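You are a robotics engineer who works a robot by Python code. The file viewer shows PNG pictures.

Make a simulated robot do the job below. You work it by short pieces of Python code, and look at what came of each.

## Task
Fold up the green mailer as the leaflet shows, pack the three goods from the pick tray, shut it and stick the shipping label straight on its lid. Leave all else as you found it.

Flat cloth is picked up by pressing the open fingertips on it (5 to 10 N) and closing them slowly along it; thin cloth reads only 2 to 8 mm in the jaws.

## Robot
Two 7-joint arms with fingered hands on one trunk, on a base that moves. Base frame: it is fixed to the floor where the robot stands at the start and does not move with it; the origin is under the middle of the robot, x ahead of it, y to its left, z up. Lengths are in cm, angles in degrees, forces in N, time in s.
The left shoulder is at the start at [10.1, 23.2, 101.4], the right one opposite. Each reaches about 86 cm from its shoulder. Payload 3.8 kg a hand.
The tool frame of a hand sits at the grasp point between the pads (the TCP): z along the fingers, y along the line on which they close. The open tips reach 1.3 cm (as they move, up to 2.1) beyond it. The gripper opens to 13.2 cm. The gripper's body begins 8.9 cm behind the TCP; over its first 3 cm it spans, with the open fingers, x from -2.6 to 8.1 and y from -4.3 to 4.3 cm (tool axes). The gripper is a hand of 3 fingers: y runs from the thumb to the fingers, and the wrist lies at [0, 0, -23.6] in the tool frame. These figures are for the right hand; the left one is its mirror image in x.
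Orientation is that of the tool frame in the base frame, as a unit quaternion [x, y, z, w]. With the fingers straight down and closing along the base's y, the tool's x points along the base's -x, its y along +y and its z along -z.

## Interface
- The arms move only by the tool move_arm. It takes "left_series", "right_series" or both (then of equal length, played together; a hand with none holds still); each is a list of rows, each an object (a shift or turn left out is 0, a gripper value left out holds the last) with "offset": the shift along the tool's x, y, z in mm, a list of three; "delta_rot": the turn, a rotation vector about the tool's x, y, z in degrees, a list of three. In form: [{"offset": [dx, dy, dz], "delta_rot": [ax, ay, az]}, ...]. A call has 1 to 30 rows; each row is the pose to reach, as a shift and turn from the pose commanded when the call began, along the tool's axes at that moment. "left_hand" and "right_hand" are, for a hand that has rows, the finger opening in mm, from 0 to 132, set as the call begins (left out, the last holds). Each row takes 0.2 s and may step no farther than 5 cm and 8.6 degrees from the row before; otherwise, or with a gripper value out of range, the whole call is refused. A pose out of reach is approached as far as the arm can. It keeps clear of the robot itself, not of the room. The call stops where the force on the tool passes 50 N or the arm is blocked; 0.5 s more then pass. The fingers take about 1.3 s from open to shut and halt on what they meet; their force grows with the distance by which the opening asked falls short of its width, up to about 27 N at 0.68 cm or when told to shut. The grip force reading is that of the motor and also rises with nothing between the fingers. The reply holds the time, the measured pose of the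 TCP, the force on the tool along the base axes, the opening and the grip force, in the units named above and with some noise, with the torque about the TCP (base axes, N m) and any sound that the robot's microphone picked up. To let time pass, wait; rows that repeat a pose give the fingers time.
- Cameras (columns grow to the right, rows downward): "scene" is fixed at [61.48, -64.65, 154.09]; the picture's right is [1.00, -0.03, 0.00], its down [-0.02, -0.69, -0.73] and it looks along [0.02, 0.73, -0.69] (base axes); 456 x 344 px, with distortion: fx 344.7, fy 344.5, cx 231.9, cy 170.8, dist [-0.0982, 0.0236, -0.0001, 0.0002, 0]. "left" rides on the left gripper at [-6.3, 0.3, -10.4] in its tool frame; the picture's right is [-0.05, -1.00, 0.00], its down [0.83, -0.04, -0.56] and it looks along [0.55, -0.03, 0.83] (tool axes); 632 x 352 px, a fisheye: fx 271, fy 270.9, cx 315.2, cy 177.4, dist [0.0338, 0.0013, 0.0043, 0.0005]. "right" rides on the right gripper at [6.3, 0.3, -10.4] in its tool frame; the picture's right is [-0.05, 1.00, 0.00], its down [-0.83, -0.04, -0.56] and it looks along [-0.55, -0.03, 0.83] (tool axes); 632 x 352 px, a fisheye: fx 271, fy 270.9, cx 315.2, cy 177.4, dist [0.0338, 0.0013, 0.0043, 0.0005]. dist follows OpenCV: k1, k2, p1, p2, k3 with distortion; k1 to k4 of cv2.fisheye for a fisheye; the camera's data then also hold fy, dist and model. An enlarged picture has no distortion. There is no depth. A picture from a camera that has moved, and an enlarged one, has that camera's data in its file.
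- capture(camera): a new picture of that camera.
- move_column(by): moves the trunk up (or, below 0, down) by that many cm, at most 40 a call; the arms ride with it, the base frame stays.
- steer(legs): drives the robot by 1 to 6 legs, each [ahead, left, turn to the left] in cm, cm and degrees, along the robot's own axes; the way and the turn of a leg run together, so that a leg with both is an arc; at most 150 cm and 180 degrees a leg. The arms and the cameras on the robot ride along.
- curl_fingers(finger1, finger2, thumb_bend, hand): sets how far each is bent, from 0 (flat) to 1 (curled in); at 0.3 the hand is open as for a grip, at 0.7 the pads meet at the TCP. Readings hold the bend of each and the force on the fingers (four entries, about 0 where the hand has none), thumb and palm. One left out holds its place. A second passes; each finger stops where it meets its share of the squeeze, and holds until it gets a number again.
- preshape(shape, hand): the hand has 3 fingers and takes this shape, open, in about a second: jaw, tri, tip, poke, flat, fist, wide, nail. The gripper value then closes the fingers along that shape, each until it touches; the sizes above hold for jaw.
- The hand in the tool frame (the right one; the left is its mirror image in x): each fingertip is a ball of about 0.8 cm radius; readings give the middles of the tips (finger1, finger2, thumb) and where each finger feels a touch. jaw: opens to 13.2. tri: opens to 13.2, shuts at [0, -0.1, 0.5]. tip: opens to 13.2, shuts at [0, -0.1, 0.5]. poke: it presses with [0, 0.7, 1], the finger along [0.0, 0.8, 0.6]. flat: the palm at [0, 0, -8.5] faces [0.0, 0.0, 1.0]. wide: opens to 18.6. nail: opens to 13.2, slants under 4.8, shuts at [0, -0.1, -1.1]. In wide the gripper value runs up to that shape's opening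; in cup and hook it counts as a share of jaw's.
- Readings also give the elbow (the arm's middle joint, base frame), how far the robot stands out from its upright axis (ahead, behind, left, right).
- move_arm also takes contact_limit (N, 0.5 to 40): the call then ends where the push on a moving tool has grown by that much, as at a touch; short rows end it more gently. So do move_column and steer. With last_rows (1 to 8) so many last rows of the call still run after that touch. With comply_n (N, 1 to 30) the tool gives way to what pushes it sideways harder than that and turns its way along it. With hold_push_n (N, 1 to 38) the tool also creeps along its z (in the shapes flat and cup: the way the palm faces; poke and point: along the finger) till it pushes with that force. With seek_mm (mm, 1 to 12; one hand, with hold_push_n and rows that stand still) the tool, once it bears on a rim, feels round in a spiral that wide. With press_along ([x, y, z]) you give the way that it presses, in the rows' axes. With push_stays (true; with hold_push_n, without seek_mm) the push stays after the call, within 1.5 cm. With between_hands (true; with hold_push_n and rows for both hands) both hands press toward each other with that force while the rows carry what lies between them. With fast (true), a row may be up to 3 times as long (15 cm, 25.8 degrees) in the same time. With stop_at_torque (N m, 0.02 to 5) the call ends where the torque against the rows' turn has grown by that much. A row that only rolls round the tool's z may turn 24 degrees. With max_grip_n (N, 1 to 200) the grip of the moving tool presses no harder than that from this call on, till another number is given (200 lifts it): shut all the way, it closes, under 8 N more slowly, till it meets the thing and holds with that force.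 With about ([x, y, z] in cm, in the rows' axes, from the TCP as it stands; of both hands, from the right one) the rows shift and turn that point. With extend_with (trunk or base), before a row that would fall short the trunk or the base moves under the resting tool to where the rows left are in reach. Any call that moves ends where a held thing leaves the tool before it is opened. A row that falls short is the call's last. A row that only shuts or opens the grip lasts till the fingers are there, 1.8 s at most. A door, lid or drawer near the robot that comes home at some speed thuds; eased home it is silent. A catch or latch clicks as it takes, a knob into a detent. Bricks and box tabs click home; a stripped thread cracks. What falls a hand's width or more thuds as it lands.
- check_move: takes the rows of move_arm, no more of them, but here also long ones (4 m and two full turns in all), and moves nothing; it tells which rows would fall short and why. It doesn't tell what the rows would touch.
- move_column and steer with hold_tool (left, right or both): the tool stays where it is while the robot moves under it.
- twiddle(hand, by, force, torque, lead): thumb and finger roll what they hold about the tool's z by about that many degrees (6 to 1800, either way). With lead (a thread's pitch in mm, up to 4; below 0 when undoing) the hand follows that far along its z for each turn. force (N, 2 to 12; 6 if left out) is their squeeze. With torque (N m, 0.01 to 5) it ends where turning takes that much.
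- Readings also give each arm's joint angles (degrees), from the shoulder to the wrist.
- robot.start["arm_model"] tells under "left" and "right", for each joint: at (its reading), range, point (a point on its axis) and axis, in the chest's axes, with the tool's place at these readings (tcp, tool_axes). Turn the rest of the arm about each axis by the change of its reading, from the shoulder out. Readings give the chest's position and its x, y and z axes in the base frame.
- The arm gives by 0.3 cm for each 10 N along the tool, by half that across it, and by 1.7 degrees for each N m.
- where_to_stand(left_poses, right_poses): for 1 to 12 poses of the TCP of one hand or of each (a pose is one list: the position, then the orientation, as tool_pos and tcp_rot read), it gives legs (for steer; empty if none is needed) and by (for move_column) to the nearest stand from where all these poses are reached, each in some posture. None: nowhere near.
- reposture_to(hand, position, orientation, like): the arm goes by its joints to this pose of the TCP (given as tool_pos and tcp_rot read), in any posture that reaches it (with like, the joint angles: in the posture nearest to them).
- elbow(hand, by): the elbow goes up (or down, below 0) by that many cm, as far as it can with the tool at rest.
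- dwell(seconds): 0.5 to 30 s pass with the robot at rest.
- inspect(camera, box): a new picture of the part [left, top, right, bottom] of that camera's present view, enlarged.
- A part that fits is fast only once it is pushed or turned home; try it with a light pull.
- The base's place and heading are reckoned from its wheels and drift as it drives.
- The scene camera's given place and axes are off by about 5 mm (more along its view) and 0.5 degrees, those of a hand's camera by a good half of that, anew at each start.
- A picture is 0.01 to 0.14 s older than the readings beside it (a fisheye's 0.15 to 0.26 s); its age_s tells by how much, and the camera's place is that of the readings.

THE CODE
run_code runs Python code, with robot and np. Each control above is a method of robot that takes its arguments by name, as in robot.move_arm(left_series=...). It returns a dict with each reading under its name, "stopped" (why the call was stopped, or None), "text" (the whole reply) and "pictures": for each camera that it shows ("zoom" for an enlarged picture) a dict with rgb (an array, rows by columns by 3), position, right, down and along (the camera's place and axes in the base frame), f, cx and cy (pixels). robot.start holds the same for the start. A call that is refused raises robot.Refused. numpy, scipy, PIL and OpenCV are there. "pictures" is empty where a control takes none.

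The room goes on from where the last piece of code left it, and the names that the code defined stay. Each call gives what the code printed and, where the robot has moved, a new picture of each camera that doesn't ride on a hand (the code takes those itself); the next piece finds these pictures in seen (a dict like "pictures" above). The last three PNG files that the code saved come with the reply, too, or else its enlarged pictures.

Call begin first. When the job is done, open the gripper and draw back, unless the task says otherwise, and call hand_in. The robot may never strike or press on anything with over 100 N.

Request:
begin()

```text
The code runs in /workdir/runs/start0.
t: 0.0
left_tool_pos: [45.53, 24.57, 104.61]
left_tcp_rot: [0.0, 1.0, 0.0, 0.001]
left_force: [-0.3, 0.7, -0.2]
left_ft_torque: [-0.01, 0.0, -0.02]
left_width: 13.19
left_grip_force: 0.1
left_shape: jaw
left_bend: [0.3, 0.3, 0.3]
left_finger forces: [0.0, 0.0, 0.1, 0.0, 0.0, 0.0]
left_fingertips: [[-1.15, 7.34, 0.53], [1.21, 7.33, 0.5], [-0.01, -7.49, 0.29]]
left_joint angles: [141.9, 81.0, -68.1, 99.8, -61.2, 115.2, -31.5]
left_elbow: [29.26, 45.69, 114.4]
right_tool_pos: [29.36, -8.19, 110.08]
right_tcp_rot: [0.001, 1.0, 0.001, 0.0]
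right_force: [-0.2, -0.3, 0.0]
right_ft_torque: [0.0, -0.02, 0.0]
right_width: 13.18
right_grip_force: 0.0
right_shape: jaw
right_bend: [0.3, 0.3, 0.3]
right_finger forces: [0.1, 0.0, 0.1, 0.0, 0.0, 0.1]
right_fingertips: [[1.17, 7.42, 0.45], [-1.2, 7.35, 0.51], [0.07, -7.5, 0.38]]
right_joint angles: [149.0, 55.4, -47.7, 110.4, 137.8, -115.2, 17.8]
right_elbow: [35.13, -33.39, 119.12]
trunk travel left (down, up): [-30.0, 18.2]
robot x, y, heading: [-0.05, 0.14, 0.2]
stands out: [54.3, 28.9, 52.5, 40.6]
chest position: [5.43, 0.11, 100.23]
chest axes: [[0.8433, 0.0, -0.5375], [0.0, 1.0, 0.0], [0.5375, 0.0, 0.8433]]
at 0 s; pictures: scene
```

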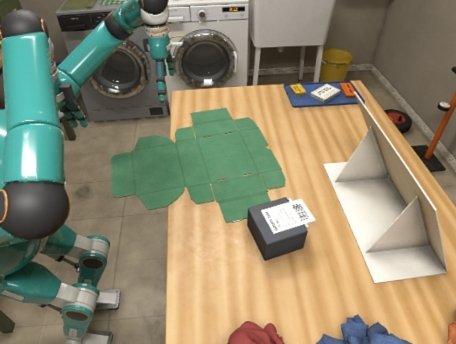

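```python
from PIL import Image
import numpy as np, cv2
print(robot.start.keys())
print(robot.start['arm_model'])
def save(p,name,scale=1):
    im=Image.fromarray(p['rgb'] if isinstance(p,dict) else p)
    if scale!=1: im=im.resize((int(im.width*scale),int(im.height*scale)),Image.LANCZOS)
    im.save(name)
l=robot.capture(camera='left'); r=robot.capture(camera='right')
print({k:v for k,v in l['pictures']['left'].items() if k!='rgb'})
save(l['pictures']['left'],'l.png',2); save(r['pictures']['right'],'r.png',2)
z=robot.inspect(camera='scene',box=[100,80,330,270])
print({k:(v if k!='rgb' else v.shape) for k,v in z['pictures']['zoom'].items() })
save(z['pictures']['zoom'],'z.png')
```

```text
dict_keys(['stopped', 'text', 't', 'left_tool_pos', 'left_tcp_rot', 'left_force', 'left_ft_torque', 'left_width', 'left_grip_force', 'left_shape', 'left_bend', 'left_finger forces', 'left_fingertips', 'left_joint angles', 'left_elbow', 'right_tool_pos', 'right_tcp_rot', 'right_force', 'right_ft_torque', 'right_width', 'right_grip_force', 'right_shape', 'right_bend', 'right_finger forces', 'right_fingertips', 'right_joint angles', 'right_elbow', 'trunk travel left (down, up)', 'robot x, y, heading', 'stands out', 'chest position', 'chest axes', 'pictures', 'arm_model'])
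{'left': {'at': [141.94, 81.0, -68.09, 99.78, -61.2, 115.16, -31.47], 'range': [[-66.0, 170.0], [-23.0, 147.0], [-147.0, 147.0], [2.0, 144.0], [-164.0, 164.0], [-115.0, 115.0], [-172.0, 172.0]], 'point': [[2.0, 17.39, 0.0], [3.26, 23.21, 3.48], [5.89, 30.51, 9.26], [12.68, 45.61, 24.88], [15.2, 40.13, 32.82], [18.64, 24.52, 45.23], [21.6, 24.52, 40.59]], 'axis': [[0.0, -0.9553, -0.2955], [-0.7874, -0.1822, 0.5889], [-0.2721, -0.7546, -0.5972], [0.9369, -0.0662, -0.3432], [-0.17, 0.7716, -0.613], [0.719, 0.5225, 0.4583], [-0.5377, 0.0003, 0.8431]], 'slides': [False, False, False, False, False, False, False], 'tcp': [31.35, 24.51, 25.3], 'tool_axes': [[-0.8431, -0.0006, -0.5377], [-0.0003, 1.0, -0.0006], [0.5377, -0.0003, -0.8431]]}, 'right': {'at': [149.01, 55.39, -47.72, 110.42, 137.77, -115.17, 17.77], 'range': [[-66.0, 170.0], [-23.0, 147.0], [-147.0, 147.0], [2.0, 144.0], [-164.0, 164.0], [-115.0, 115.0], [-172.0, 172.0]], 'point': [[2.0, -17.39, 0.0], [3.05, -23.17, 3.62], [6.96, -26.96, 11.61], [15.09, -33.51, 31.84], [11.47, -25.6, 36.7], [2.14, -8.16, 40.99], [5.1, -8.15, 36.36]], 'axis': [[0.0, -0.9553, 0.2955], [0.8573, -0.1522, -0.4919], [0.4046, -0.3918, 0.8263], [-0.8485, -0.4979, 0.1794], [-0.4609, 0.8618, 0.2121], [0.8031, 0.3033, 0.5129], [0.5378, 0.0017, -0.8431]], 'slides': [False, False, False, False, False, False, False], 'tcp': [14.85, -8.12, 21.07], 'tool_axes': [[-0.8431, 0.002, -0.5378], [0.0007, 1.0, 0.0025], [0.5378, 0.0017, -0.8431]]}}
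{'position': array([ 51.82,  24.87, 115.07]), 'right': array([ 0.0518, -0.9986,  0.0016]), 'down': array([-0.8305, -0.0422,  0.5554]), 'along': array([-0.5546, -0.0301, -0.8316]), 'f': 271.0, 'cx': 315.2, 'cy': 177.4, 'fy': 270.9, 'dist': array([0.0338, 0.0013, 0.0043, 0.0005]), 'model': 'fisheye', 'age_s': 0.196}
{'position': array([ 61.48, -64.65, 154.09]), 'right': array([ 0.9995, -0.031 ,  0.    ]), 'down': array([-0.0213, -0.6878, -0.7256]), 'along': array([ 0.0225,  0.7253, -0.6881]), 'f': 615.2, 'cx': 259.5, 'cy': 165.4, 'age_s': 0.13, 'rgb': (347, 456, 3)}
at 0 s; pictures: l.png, r.png, z.png
```

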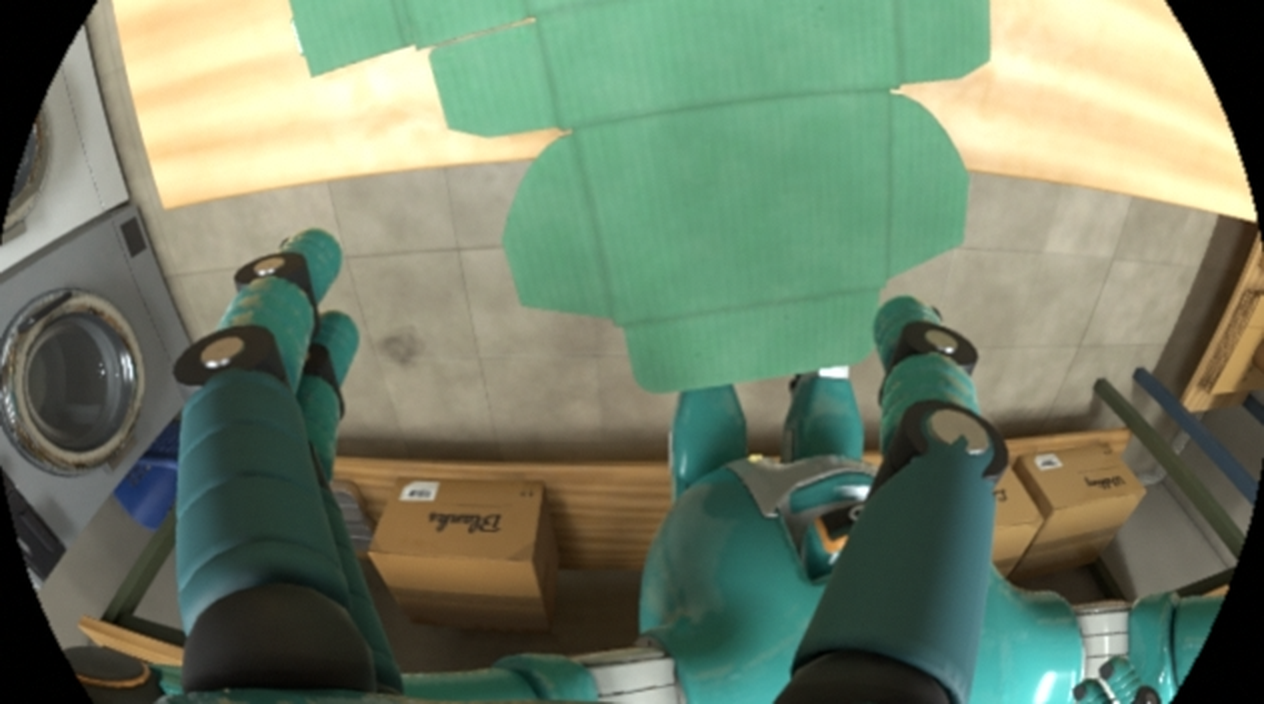

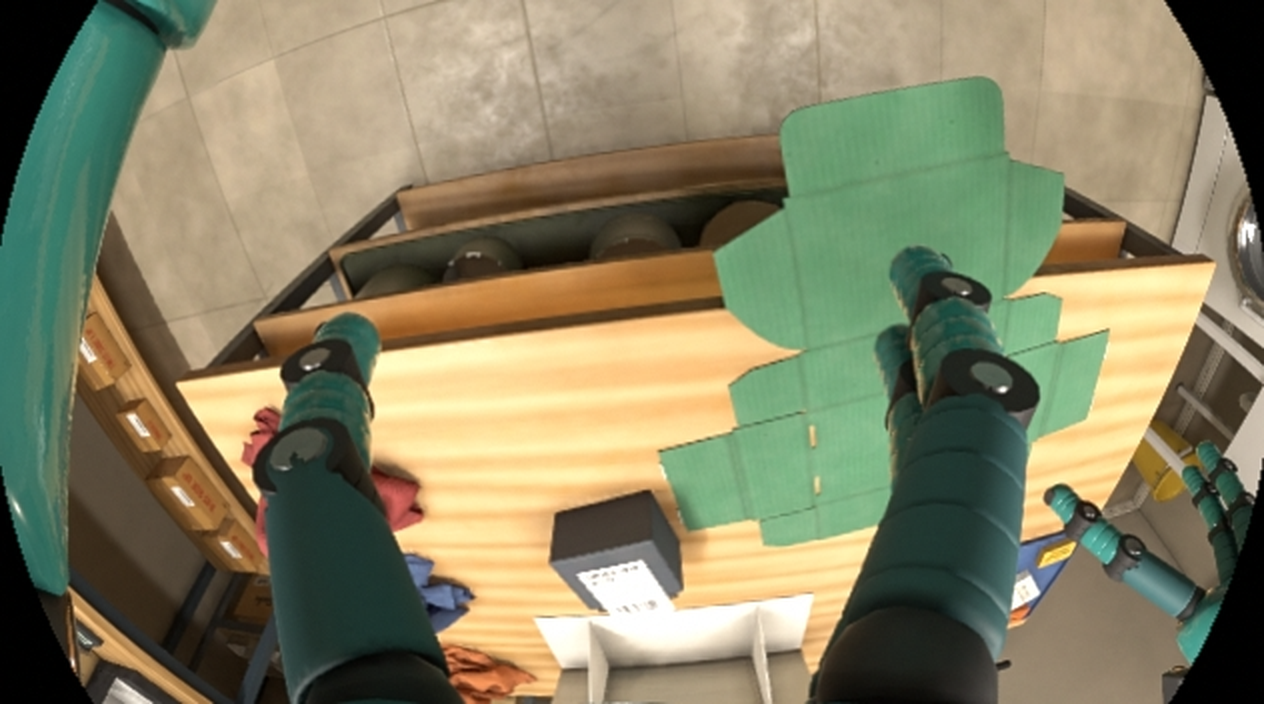

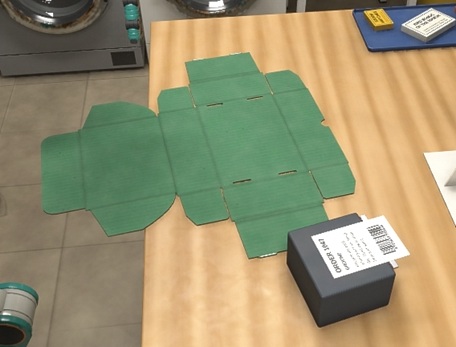

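```python
z=robot.inspect(camera='scene',box=[300,70,456,300]); save(z['pictures']['zoom'],'z1.png',2)
z=robot.inspect(camera='scene',box=[275,70,375,120]); save(z['pictures']['zoom'],'z2.png',2)
z=robot.capture(camera='scene'); save(z['pictures']['scene'],'z3.png',3)
print({k:v for k,v in z['pictures']['scene'].items() if k!='rgb'})
```

```text
{'position': array([ 61.48, -64.65, 154.09]), 'right': array([ 0.9995, -0.031 ,  0.    ]), 'down': array([-0.0213, -0.6878, -0.7256]), 'along': array([ 0.0225,  0.7253, -0.6881]), 'f': 344.7, 'cx': 231.9, 'cy': 170.8, 'fy': 344.5, 'dist': array([-0.0982,  0.0236, -0.0001,  0.0002,  0.    ]), 'model': 'radial', 'age_s': 0.13}
at 0 s; pictures: z1.png, z2.png, z3.png
```

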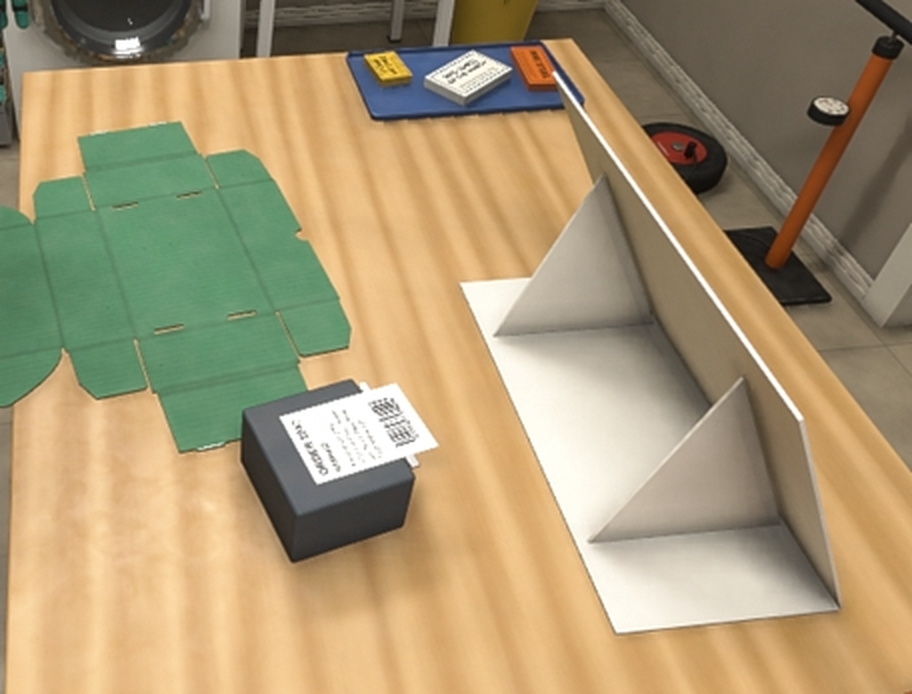

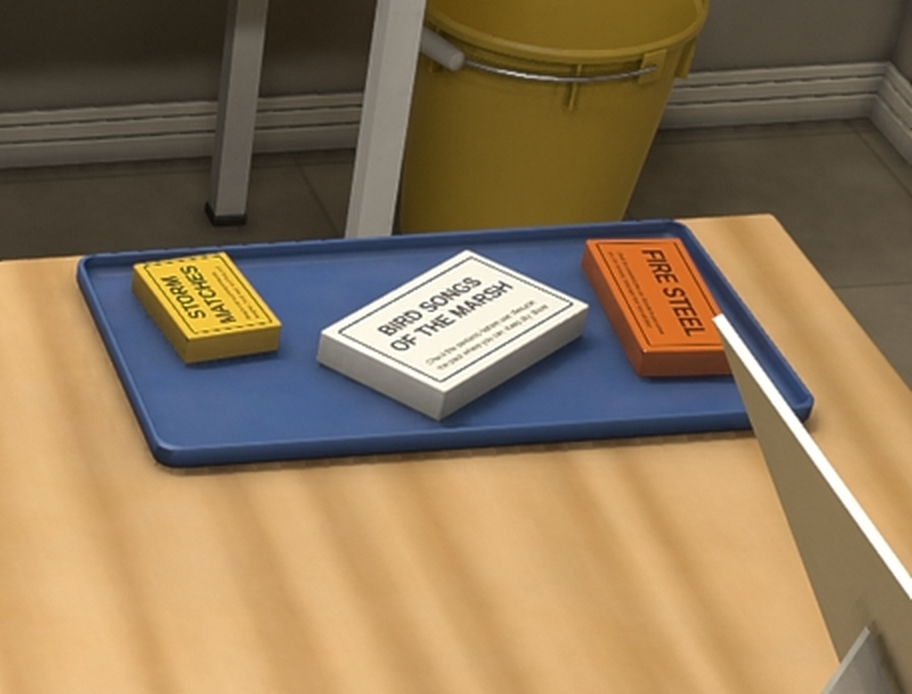

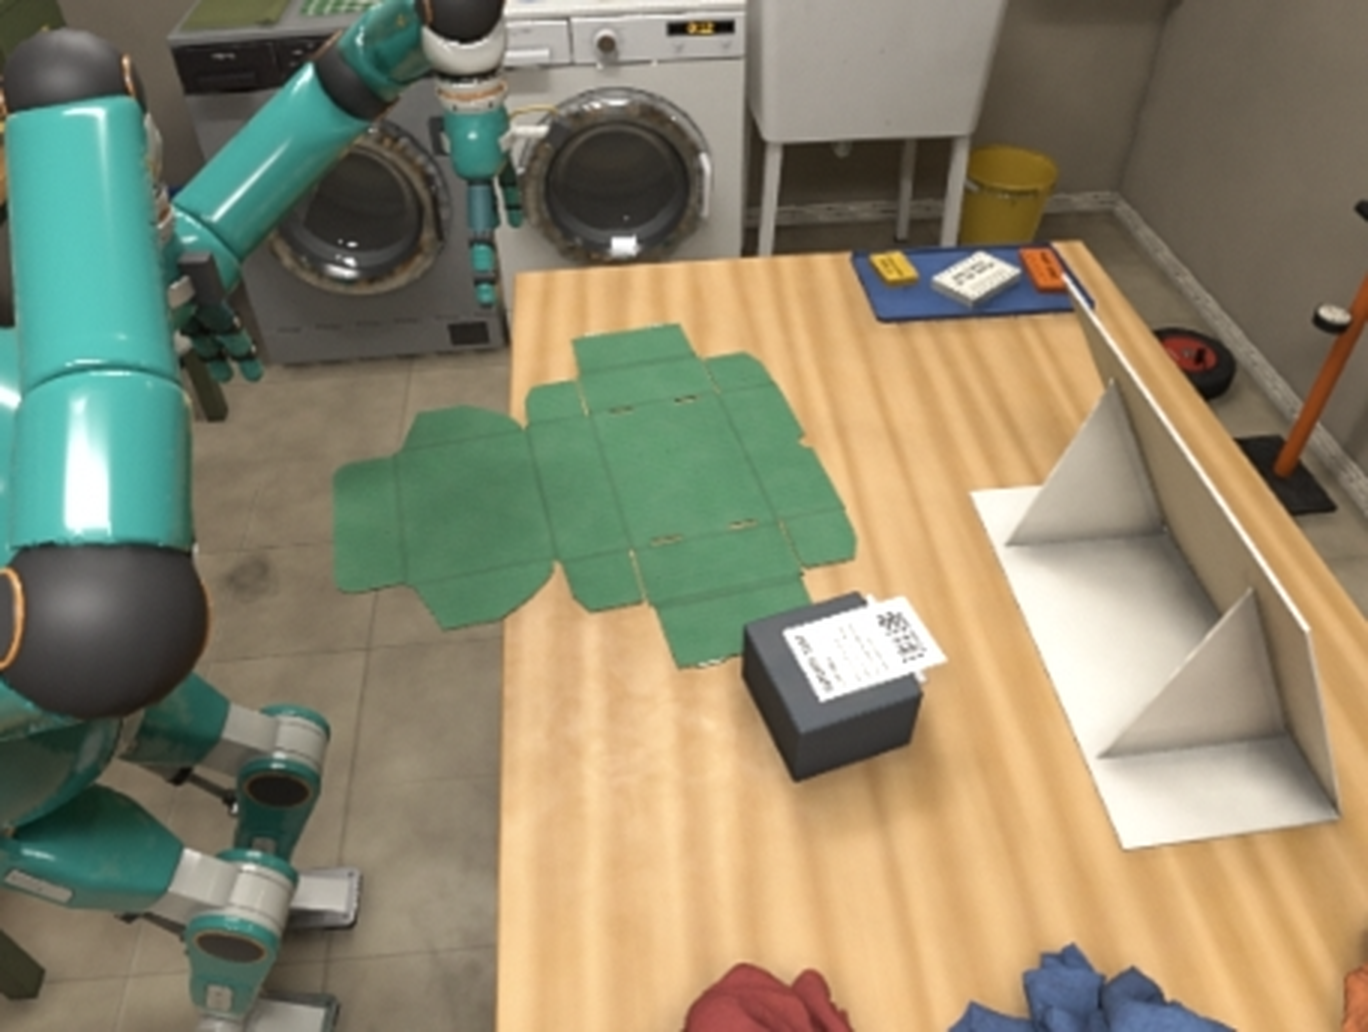

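```python
from scipy.spatial.transform import Rotation as Rot, Slerp
np.set_printoptions(precision=2,suppress=True,linewidth=150)
def ray(p,u,v):
    m=p.get('model'); f=p['f']; fy=p.get('fy',f)
    if m is None:
        x=(u-p['cx'])/f; y=(v-p['cy'])/fy; d=np.array([x,y,1.])
    elif m=='fisheye':
        xd=(u-p['cx'])/f; yd=(v-p['cy'])/fy; td=np.hypot(xd,yd); k=p['dist']; t=td
        for i in range(30):
            t=td/(1+k[0]*t**2+k[1]*t**4+k[2]*t**6+k[3]*t**8)
        d=np.array([np.sin(t)*xd/max(td,1e-9),np.sin(t)*yd/max(td,1e-9),np.cos(t)])
    else:
        K=np.array([[f,0,p['cx']],[0,fy,p['cy']],[0,0,1]])
        q=cv2.undistortPoints(np.array([[[u,v]]],float),K,np.array(p['dist'],float))[0,0]; d=np.array([q[0],q[1],1.])
    w=d[0]*np.array(p['right'])+d[1]*np.array(p['down'])+d[2]*np.array(p['along'])
    return np.array(p['position'],float), w/np.linalg.norm(w)
def proj(p,X):
    X=np.atleast_2d(np.array(X,float))-p['position']
    c=np.stack([X@p['right'],X@p['down'],X@p['along']],1); m=p.get('model'); f=p['f']; fy=p.get('fy',f)
    if m=='fisheye':
        r=np.hypot(c[:,0],c[:,1]); t=np.arctan2(r,c[:,2]); k=p['dist']
        td=t*(1+k[0]*t**2+k[1]*t**4+k[2]*t**6+k[3]*t**8); s=td/np.maximum(r,1e-9)
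        x=c[:,0]*s; y=c[:,1]*s
    else:
        x=c[:,0]/c[:,2]; y=c[:,1]/c[:,2]
        if m is not None:
            k1,k2,p1,p2,k3=p['dist']; r2=x*x+y*y; g=1+k1*r2+k2*r2**2+k3*r2**3
            x,y=x*g+2*p1*x*y+p2*(r2+2*x*x), y*g+p1*(r2+2*y*y)+2*p2*x*y
    return np.stack([x*f+p['cx'],y*fy+p['cy']],1)
def onz(p,u,v,z):
    o,d=ray(p,u,v); return o+d*(z-o[2])/d[2]
def tri(*obs):
    A=np.zeros((3,3)); b=np.zeros(3); rs=[]
    for p,u,v in obs:
        o,d=ray(p,u,v); M=np.eye(3)-np.outer(d,d); A+=M; b+=M@o; rs.append((o,M))
    X=np.linalg.solve(A,b); return X,[round(float(np.linalg.norm(M@(X-o))),2) for o,M in rs]
S0=z['pictures']['scene']; L0=l['pictures']['left']; R0=r['pictures']['right']
# table corner far-left near
print(tri((S0,515/3,272/3),(L0,167/2,208/2),(R0,1213/2,260/2)))
# left flap corner
print(tri((S0,572/3,338/3),(L0,311/2,76/2),(R0,1109/2,331/2)))
print(tri((S0,679/3,668/3),(R0,659/2,451/2)))
print(tri((S0,527/3,428/3),(L0,570/2,131/2)))
print(tri((S0,556/3,562/3),(L0,893/2,90/2),(R0,801/2,351/2)))
print(tri((S0,1123/3,848/3),(R0,535/2,617/2)))
print(tri((S0,972/3,492/3),(R0,813/2,594/2)))
```

```text
(array([40.66, 63.14, 79.46]), [0.63, 0.39, 0.56])
(array([49.66, 45.62, 80.31]), [0.44, 0.4, 0.44])
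(array([61.83, -6.96, 80.27]), [0.12, 0.12])
(array([45.16, 28.36, 79.75]), [0.16, 0.16])
(array([50.22,  6.88, 79.84]), [0.43, 0.41, 0.54])
(array([ 96.58, -26.1 ,  79.98]), [0.1, 0.1])
(array([93.38, 15.21, 80.34]), [0.08, 0.08])
at 0 s; pictures: none, as the robot has not moved
```

```python
def ortho(p,x0,x1,y0,y1,z,s=10,grid=5,name=None):
    # picture: up = +x, left = +y
    xs=np.arange(x1,x0,-1/s); ys=np.arange(y1,y0,-1/s)
    YY,XX=np.meshgrid(ys,xs)
    P=np.stack([XX.ravel(),YY.ravel(),np.full(XX.size,z)],1)
    uv=proj(p,P).astype(np.float32)
    c=(P-p['position'])@p['along']; uv[c<0.01]=-10
    im=cv2.remap(p['rgb'],uv[:,0].reshape(XX.shape),uv[:,1].reshape(XX.shape),cv2.INTER_CUBIC)
    im=np.ascontiguousarray(im)
    if grid:
        ov=im.copy()
        for x in np.arange(np.ceil(x0/grid)*grid,x1,grid):
            r_=int(round((x1-x)*s)); cv2.line(ov,(0,r_),(im.shape[1],r_),(255,255,255),1); cv2.putText(im,'%g'%x,(2,r_-2),0,0.45,(255,0,0),1);cv2.putText(ov,'%g'%x,(2,r_-2),0,0.45,(255,0,0),1)
        for y in np.arange(np.ceil(y0/grid)*grid,y1,grid):
            c_=int(round((y1-y)*s)); cv2.line(ov,(c_,0),(c_,im.shape[0]),(255,255,255),1); cv2.putText(im,'%g'%y,(c_+2,12),0,0.45,(255,0,0),1);cv2.putText(ov,'%g'%y,(c_+2,12),0,0.45,(255,0,0),1)
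        im=cv2.addWeighted(im,0.7,ov,0.3,0)
    if name: Image.fromarray(im).save(name)
    return im
ortho(S0,15,130,-55,80,80,8,10,'o.png')
zz=robot.inspect(camera='scene',box=[105,95,300,235])['pictures']['zoom']
ortho(zz,18,85,-15,55,80.2,15,5,'o2.png')
```

```text
at 0 s; pictures: o.png, o2.png
```

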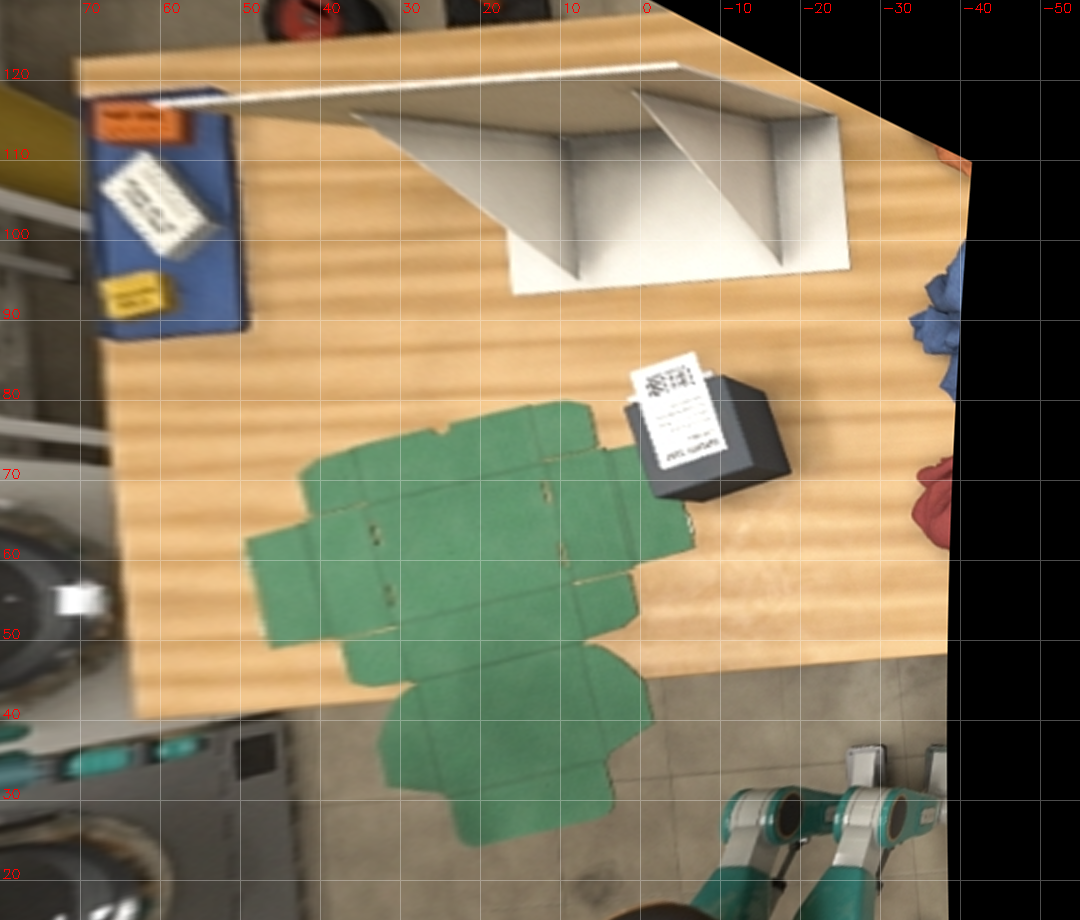

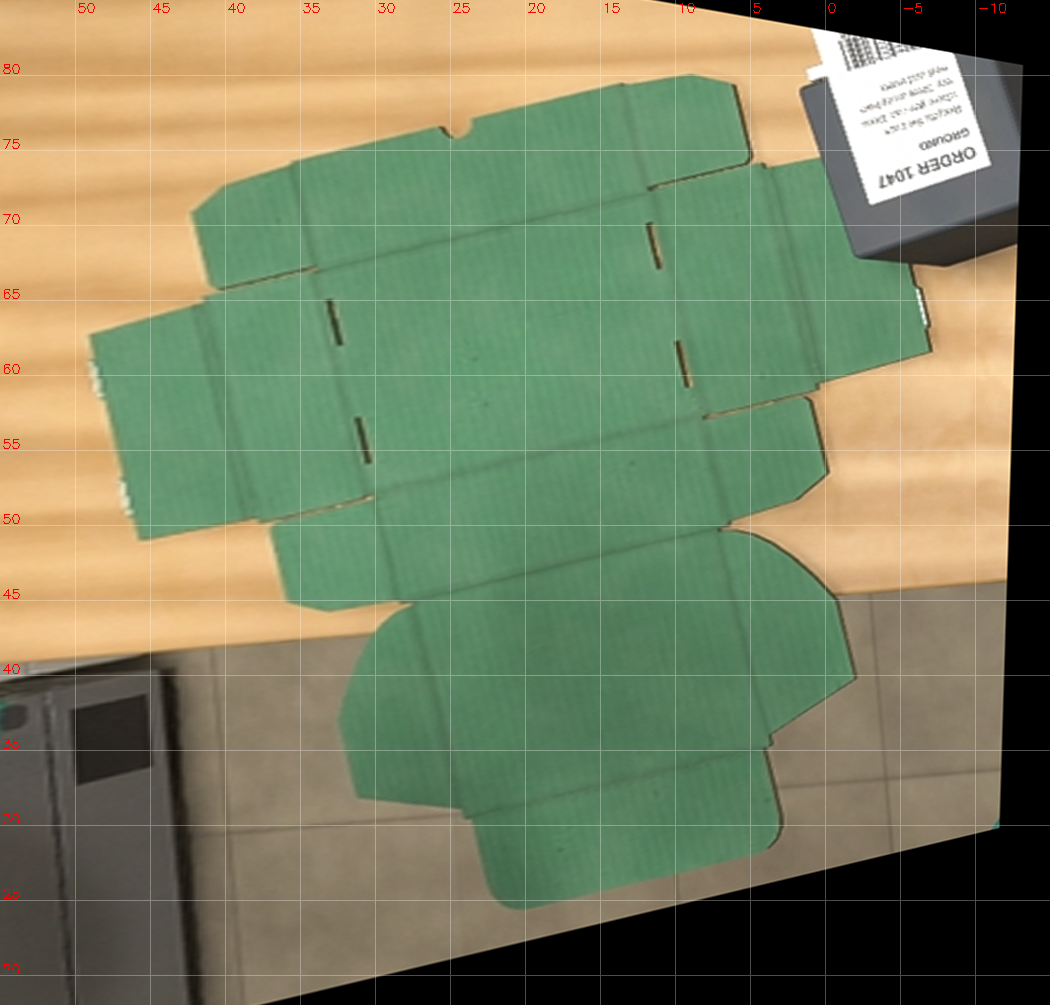

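```python
ST={'r':robot.start}
def upd(r):
    ST['r']=r; return r
def now():
    return ST['r']
def pose(h):
    r=now(); return np.array(r[h+'_tool_pos'],float), Rot.from_quat(r[h+'_tcp_rot'])
CMD={h:pose(h) for h in('left','right')}
def brief(r=None,hs=('left','right')):
    r=r or now()
    for h in hs:
        R=Rot.from_quat(r[h+'_tcp_rot']).as_matrix()
        print(h[0],'p',np.array(r[h+'_tool_pos']),'z',R[:,2],'y',R[:,1],'F',r[h+'_force'],'w',r[h+'_width'],'g',r[h+'_grip_force'])
    if r.get('stopped'): print('STOPPED',r['stopped'])
    for ln in r['text'].split('\n'):
        if any(k in ln.lower() for k in('sound','heard','short','click','thud')): print('  >',ln)
def frame(z,y):
    z=np.array(z,float); z/=np.linalg.norm(z); y=np.array(y,float); y=y-z*(y@z); y/=np.linalg.norm(y)
    return Rot.from_matrix(np.stack([np.cross(y,z),y,z],1))
def interp(p0,R0,wps,step,rstep):
    out=[]
    for p,R in wps:
        p=p0 if p is None else np.array(p,float); R=R0 if R is None else R
        rv=(R0.inv()*R).as_rotvec()
        n=max(1,int(np.ceil(np.linalg.norm(p-p0)/step-1e-6)),int(np.ceil(np.degrees(np.linalg.norm(rv))/rstep-1e-6)))
        for i in range(1,n+1): out.append((p0+(p-p0)*i/n,R0*Rot.from_rotvec(rv*i/n)))
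        p0,R0=p,R
    return out
def torows(p0,R0,ps):
    return [{'offset':[float(x) for x in R0.inv().apply(p-p0)*10],'delta_rot':[float(x) for x in np.degrees((R0.inv()*R).as_rotvec())]} for p,R in ps]
def sync(hs=('left','right')):
    for h in hs: CMD[h]=pose(h)
def run(paths,grip=None,quiet=False,**kw):
    # paths: hand -> list of absolute poses, one a row
    n=max(len(v) for v in paths.values())
    paths={h:list(v)+[v[-1]]*(n-len(v)) for h,v in paths.items()}
    i=0; r=None
    while i<n:
        a=dict(kw)
        for h,v in paths.items():
            a[h+'_series']=torows(*CMD[h],v[i:i+30])
            if grip and h in grip and i==0: a[h+'_hand']=float(grip[h])
        r=upd(robot.move_arm(**a))
        bad=False
        for h,v in paths.items():
            t=v[min(i+30,n)-1]; m=pose(h)
            f=np.linalg.norm(r[h+'_force'])
            err=np.linalg.norm(m[0]-t[0]); er=np.degrees((m[1].inv()*t[1]).magnitude())
            if r['stopped'] or 'hold_push_n' in kw or 'comply_n' in kw or err>0.5+0.04*f or er>3+0.3*f:
                CMD[h]=m
                if not r['stopped'] and 'hold_push_n' not in kw and 'comply_n' not in kw: print('OFF',h,round(err,2),round(er,1)); bad=True
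            else: CMD[h]=t
        if r['stopped'] or bad: break
        i+=30
    if not quiet: brief(r,tuple(paths))
    return r
def go(h,p=None,R=None,via=(),step=3.5,rstep=7.5,w=None,hold=0,**kw):
    ps=interp(*CMD[h],list(via)+[(p,R)],step,rstep); ps+= [ps[-1]]*hold
    return run({h:ps},grip=None if w is None else {h:w},**kw)
def rel(h,d,**kw):
    return go(h,CMD[h][0]+np.array(d,float),**kw)
def chk(h,wps):
    ps=[]; p0,R0=CMD[h]
    for p,R in wps: ps.append((np.array(p,float),R))
    r=robot.check_move(**{h+'_series':torows(p0,R0,ps)}); print(r['text']); return r
def cap(c,name=None,scale=2):
    r=robot.capture(camera=c); p=r['pictures'][c]
    if name: save(p,name,scale)
    return p
def zoom(c,box,name=None,scale=2):
    p=robot.inspect(camera=c,box=[int(b) for b in box])['pictures']['zoom']
    if name: save(p,name,scale)
    return p
# camera of right hand looks along [-.55,0,.83] in tool axes.
Rr=frame([0.55,0,-0.83],[0,1,0])
chk('right',[([45,-15,115],Rr)])
Rl=frame([0.8,0.3,0.2],[0,-1,0])
chk('left',[([50,35,125],frame([0.83,0,-0.55],[0,1,0]))])
```

```text
every row is in reach
right fingertips at the last pose, as now bent (base frame): [[44.3, -7.5, 113.8], [46.3, -7.5, 115.1], [45.2, -22.4, 114.5]]
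every row is in reach
left fingertips at the last pose, as now bent (base frame): [[51.1, 42.4, 125.8], [49.8, 42.3, 123.8], [50.4, 27.4, 124.8]]
at 0 s; pictures: scene
```

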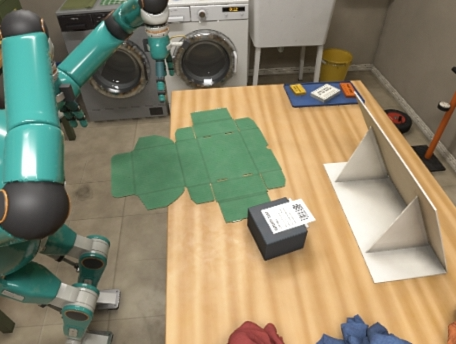

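```python
go('right',[50,-18,122],frame([0.6,0,-0.8],[0,1,0]))
R1=cap('right','r1.png')
go('left',[55,35,125],frame([0.9,0.2,-0.3],[-0.2,1,0]))
L1=cap('left','l1.png')
```

```text
r p [ 49.98 -17.9  121.97] z [ 0.6  0.  -0.8] y [-0.  1.  0.] F [0.1, 0.0, 0.5] w 13.18 g 0.0
l p [ 55.1   34.83 125.04] z [ 0.93  0.21 -0.31] y [-0.21  0.98  0.01] F [0.3, 0.0, -0.1] w 13.19 g 0.1
at 5 s; pictures: scene, r1.png, l1.png
```

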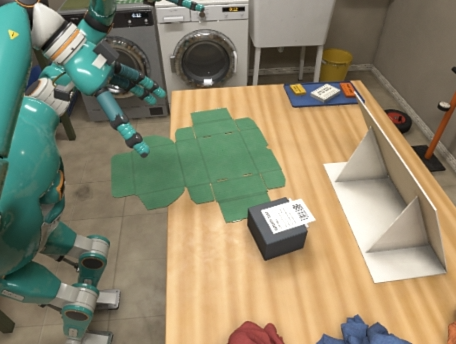

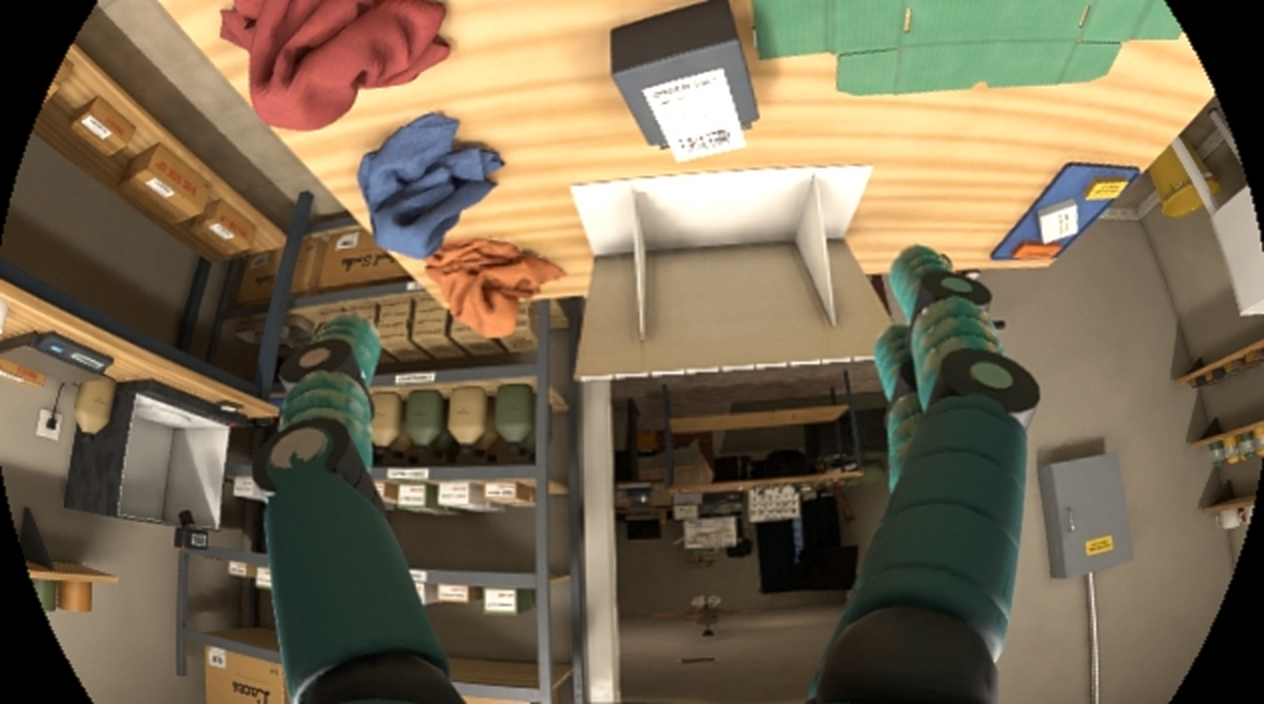

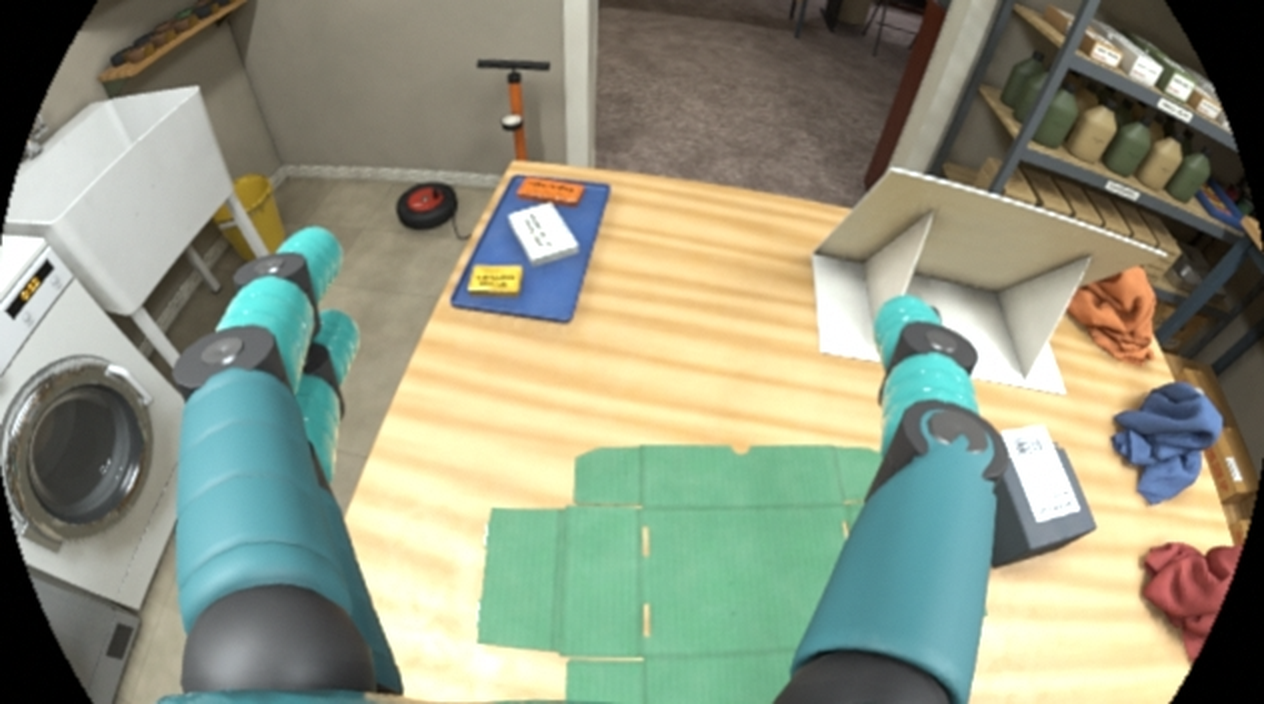

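```python
a=ortho(S0,-40,260,-20,240,0,3.5,20,'o.png')
b=ortho(L1,-40,280,-60,240,0,3.2,20,'o2.png')
c=ortho(R1,0,280,-200,200,0,3,20,'o3.png')
```

```text
at 5 s; pictures: o.png, o2.png, o3.png
```

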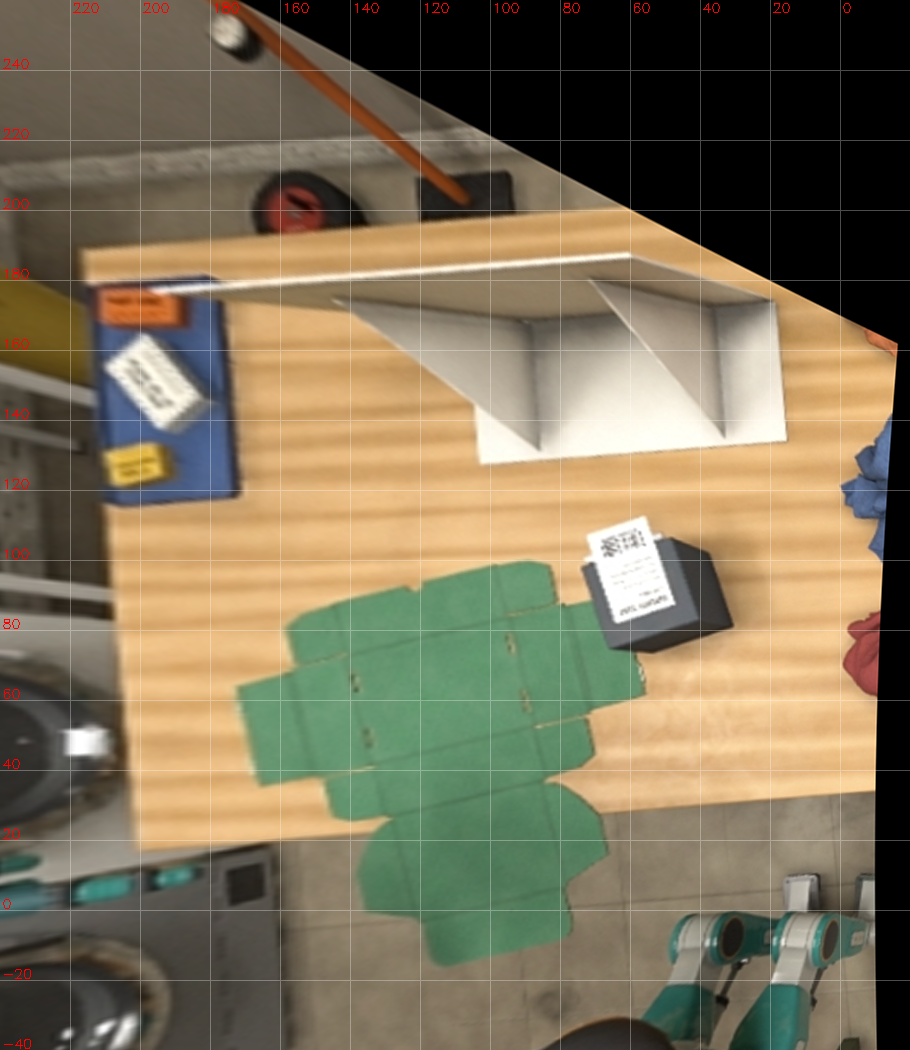

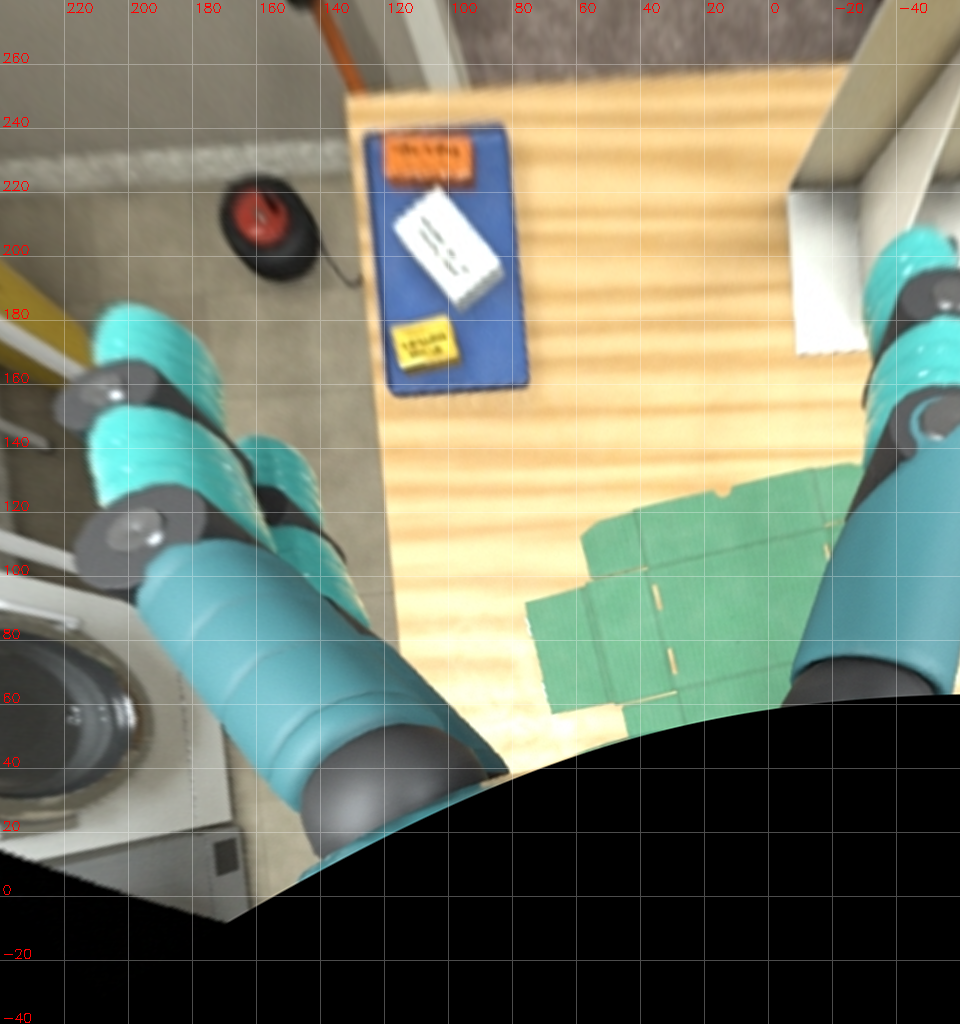

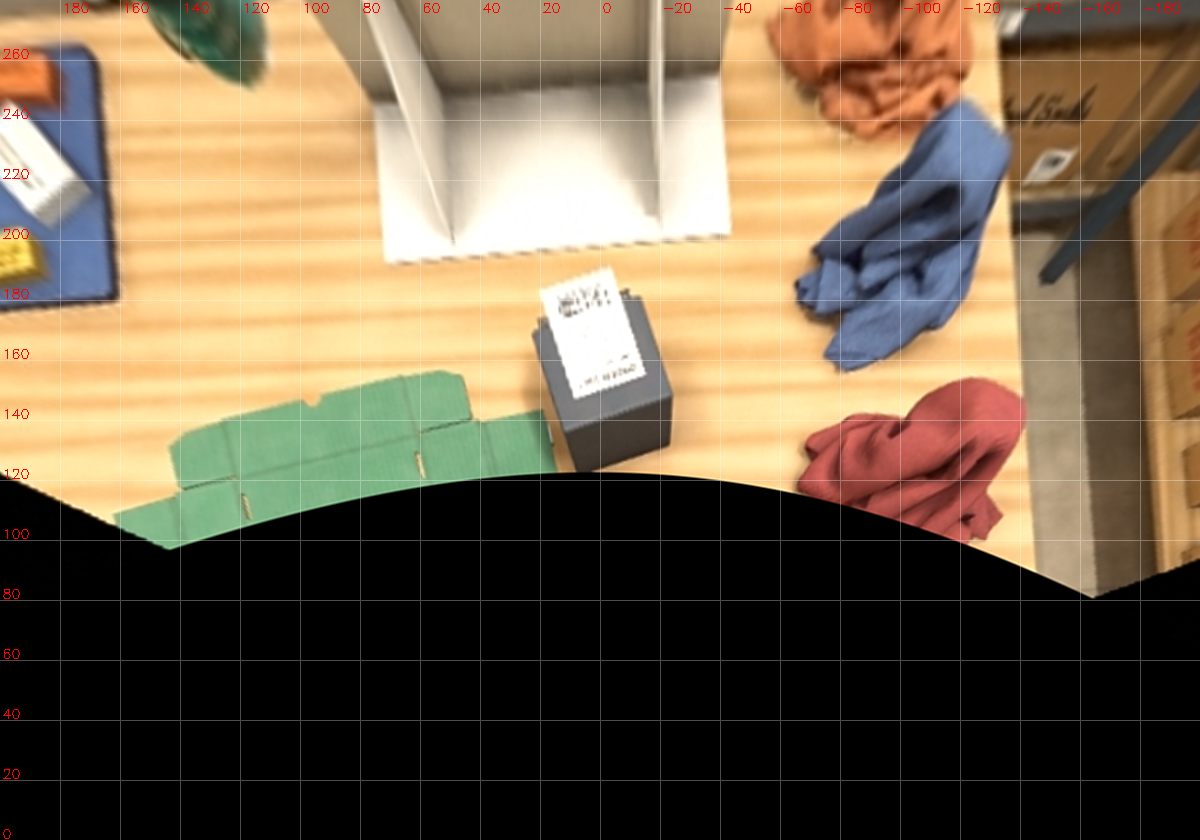

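```python
S1=seen['scene']
def ony(p,u,v,y):
    o,d=ray(p,u,v); return o+d*(y-o[1])/d[1]
for uv in[(62,170),(63,205),(55,130),(107,245),(119,295)]: print(uv,ony(S1,*uv,0),ony(S1,*uv,10))
print(tri((S0,1308/3,630/3),(L1,1166/2,255/2),(R1,575/2,378/2)),tri((S0,1066/3,276/3),(L1,893/2,170/2)))
ortho(L0,-120,60,-120,180,0,3.5,20,'o.png')
save(S1,'s.png',3)
print(now()['stands out'],now()['chest position'],now()['trunk travel left (down, up)'])
```

```text
(62, 170) [19.51  0.   94.33] [13.01 10.   85.09]
(63, 205) [15.06  0.   80.66] [ 7.88 10.   69.3 ]
(55, 130) [ 22.15   0.   107.11] [16.07 10.   99.84]
(107, 245) [22.77  0.   60.62] [16.79 10.   46.16]
(119, 295) [18.47  0.   25.83] [11.82 10.    5.99]
(array([101.24, -25.99, 106.89]), [0.89, 0.91, 0.41]) (array([ 98.07,  16.18, 107.  ]), [0.94, 0.94])
[58.3, 28.9, 57.8, 47.5] [5.43, -0.03, 100.33] [-30.0, 18.2]
at 5 s; pictures: o.png, s.png
```

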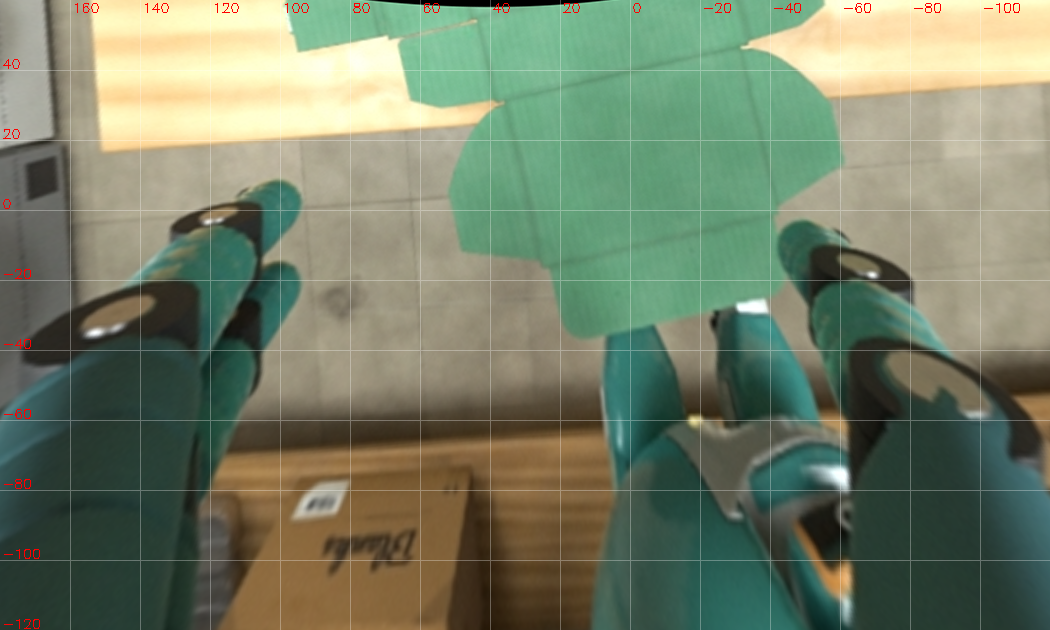

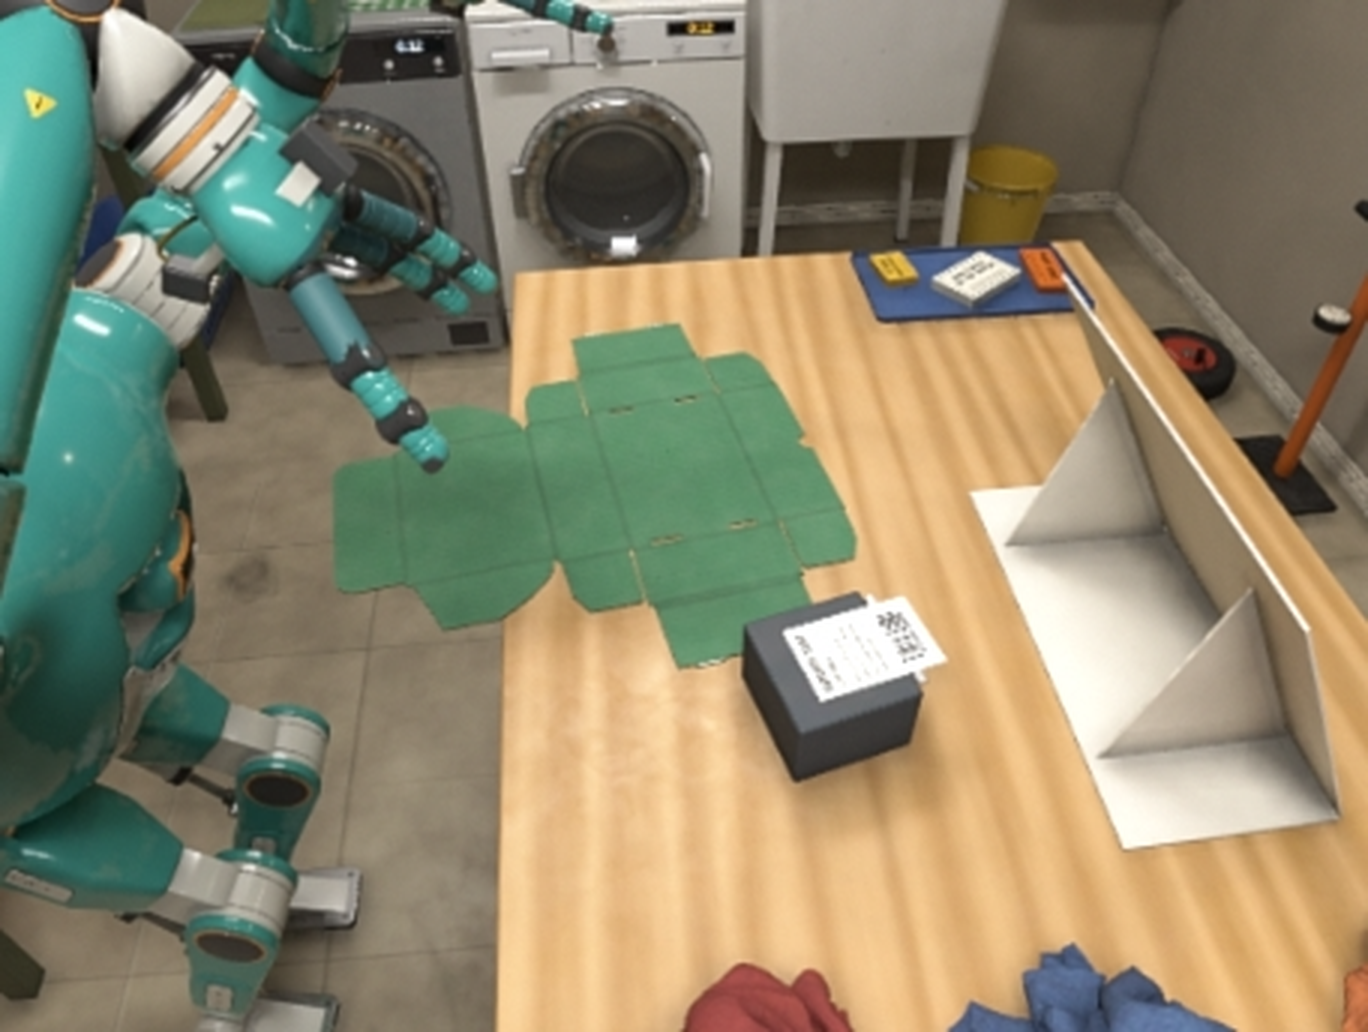

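```python
go('left',[50,20,118],frame([0.85,-0.15,-0.5],[0.15,1,0]))
go('right',[50,-20,118],frame([0.85,0.15,-0.5],[-0.15,1,0]))
r=now(); print(r['stands out'],r['left_elbow'],r['right_elbow'])
def drive(legs,**kw):
    r=upd(robot.steer(legs=legs,**kw)); sync(); print(r['robot x, y, heading'],r['stopped'],r['stands out']); return r
r=drive([[-4,0,0],[0,60,0]])
L2=cap('left','l1.png');R2=cap('right','r1.png')
```

```text
l p [ 49.94  19.88 118.17] z [ 0.85 -0.14 -0.5 ] y [ 0.16  0.99 -0.01] F [0.1, -1.3, 0.0] w 13.19 g 0.1
r p [ 49.81 -19.85 117.95] z [ 0.85  0.15 -0.5 ] y [-0.16  0.99  0.01] F [-0.5, 0.0, 0.0] w 13.18 g 0.1
[53.3, 29.0, 55.7, 55.7] [23.91, 48.97, 115.55] [23.9, -49.05, 115.24]
[-3.98, 60.82, -0.0] None [53.3, 29.0, 55.6, 55.8]
at 14 s; pictures: scene, l1.png, r1.png
```

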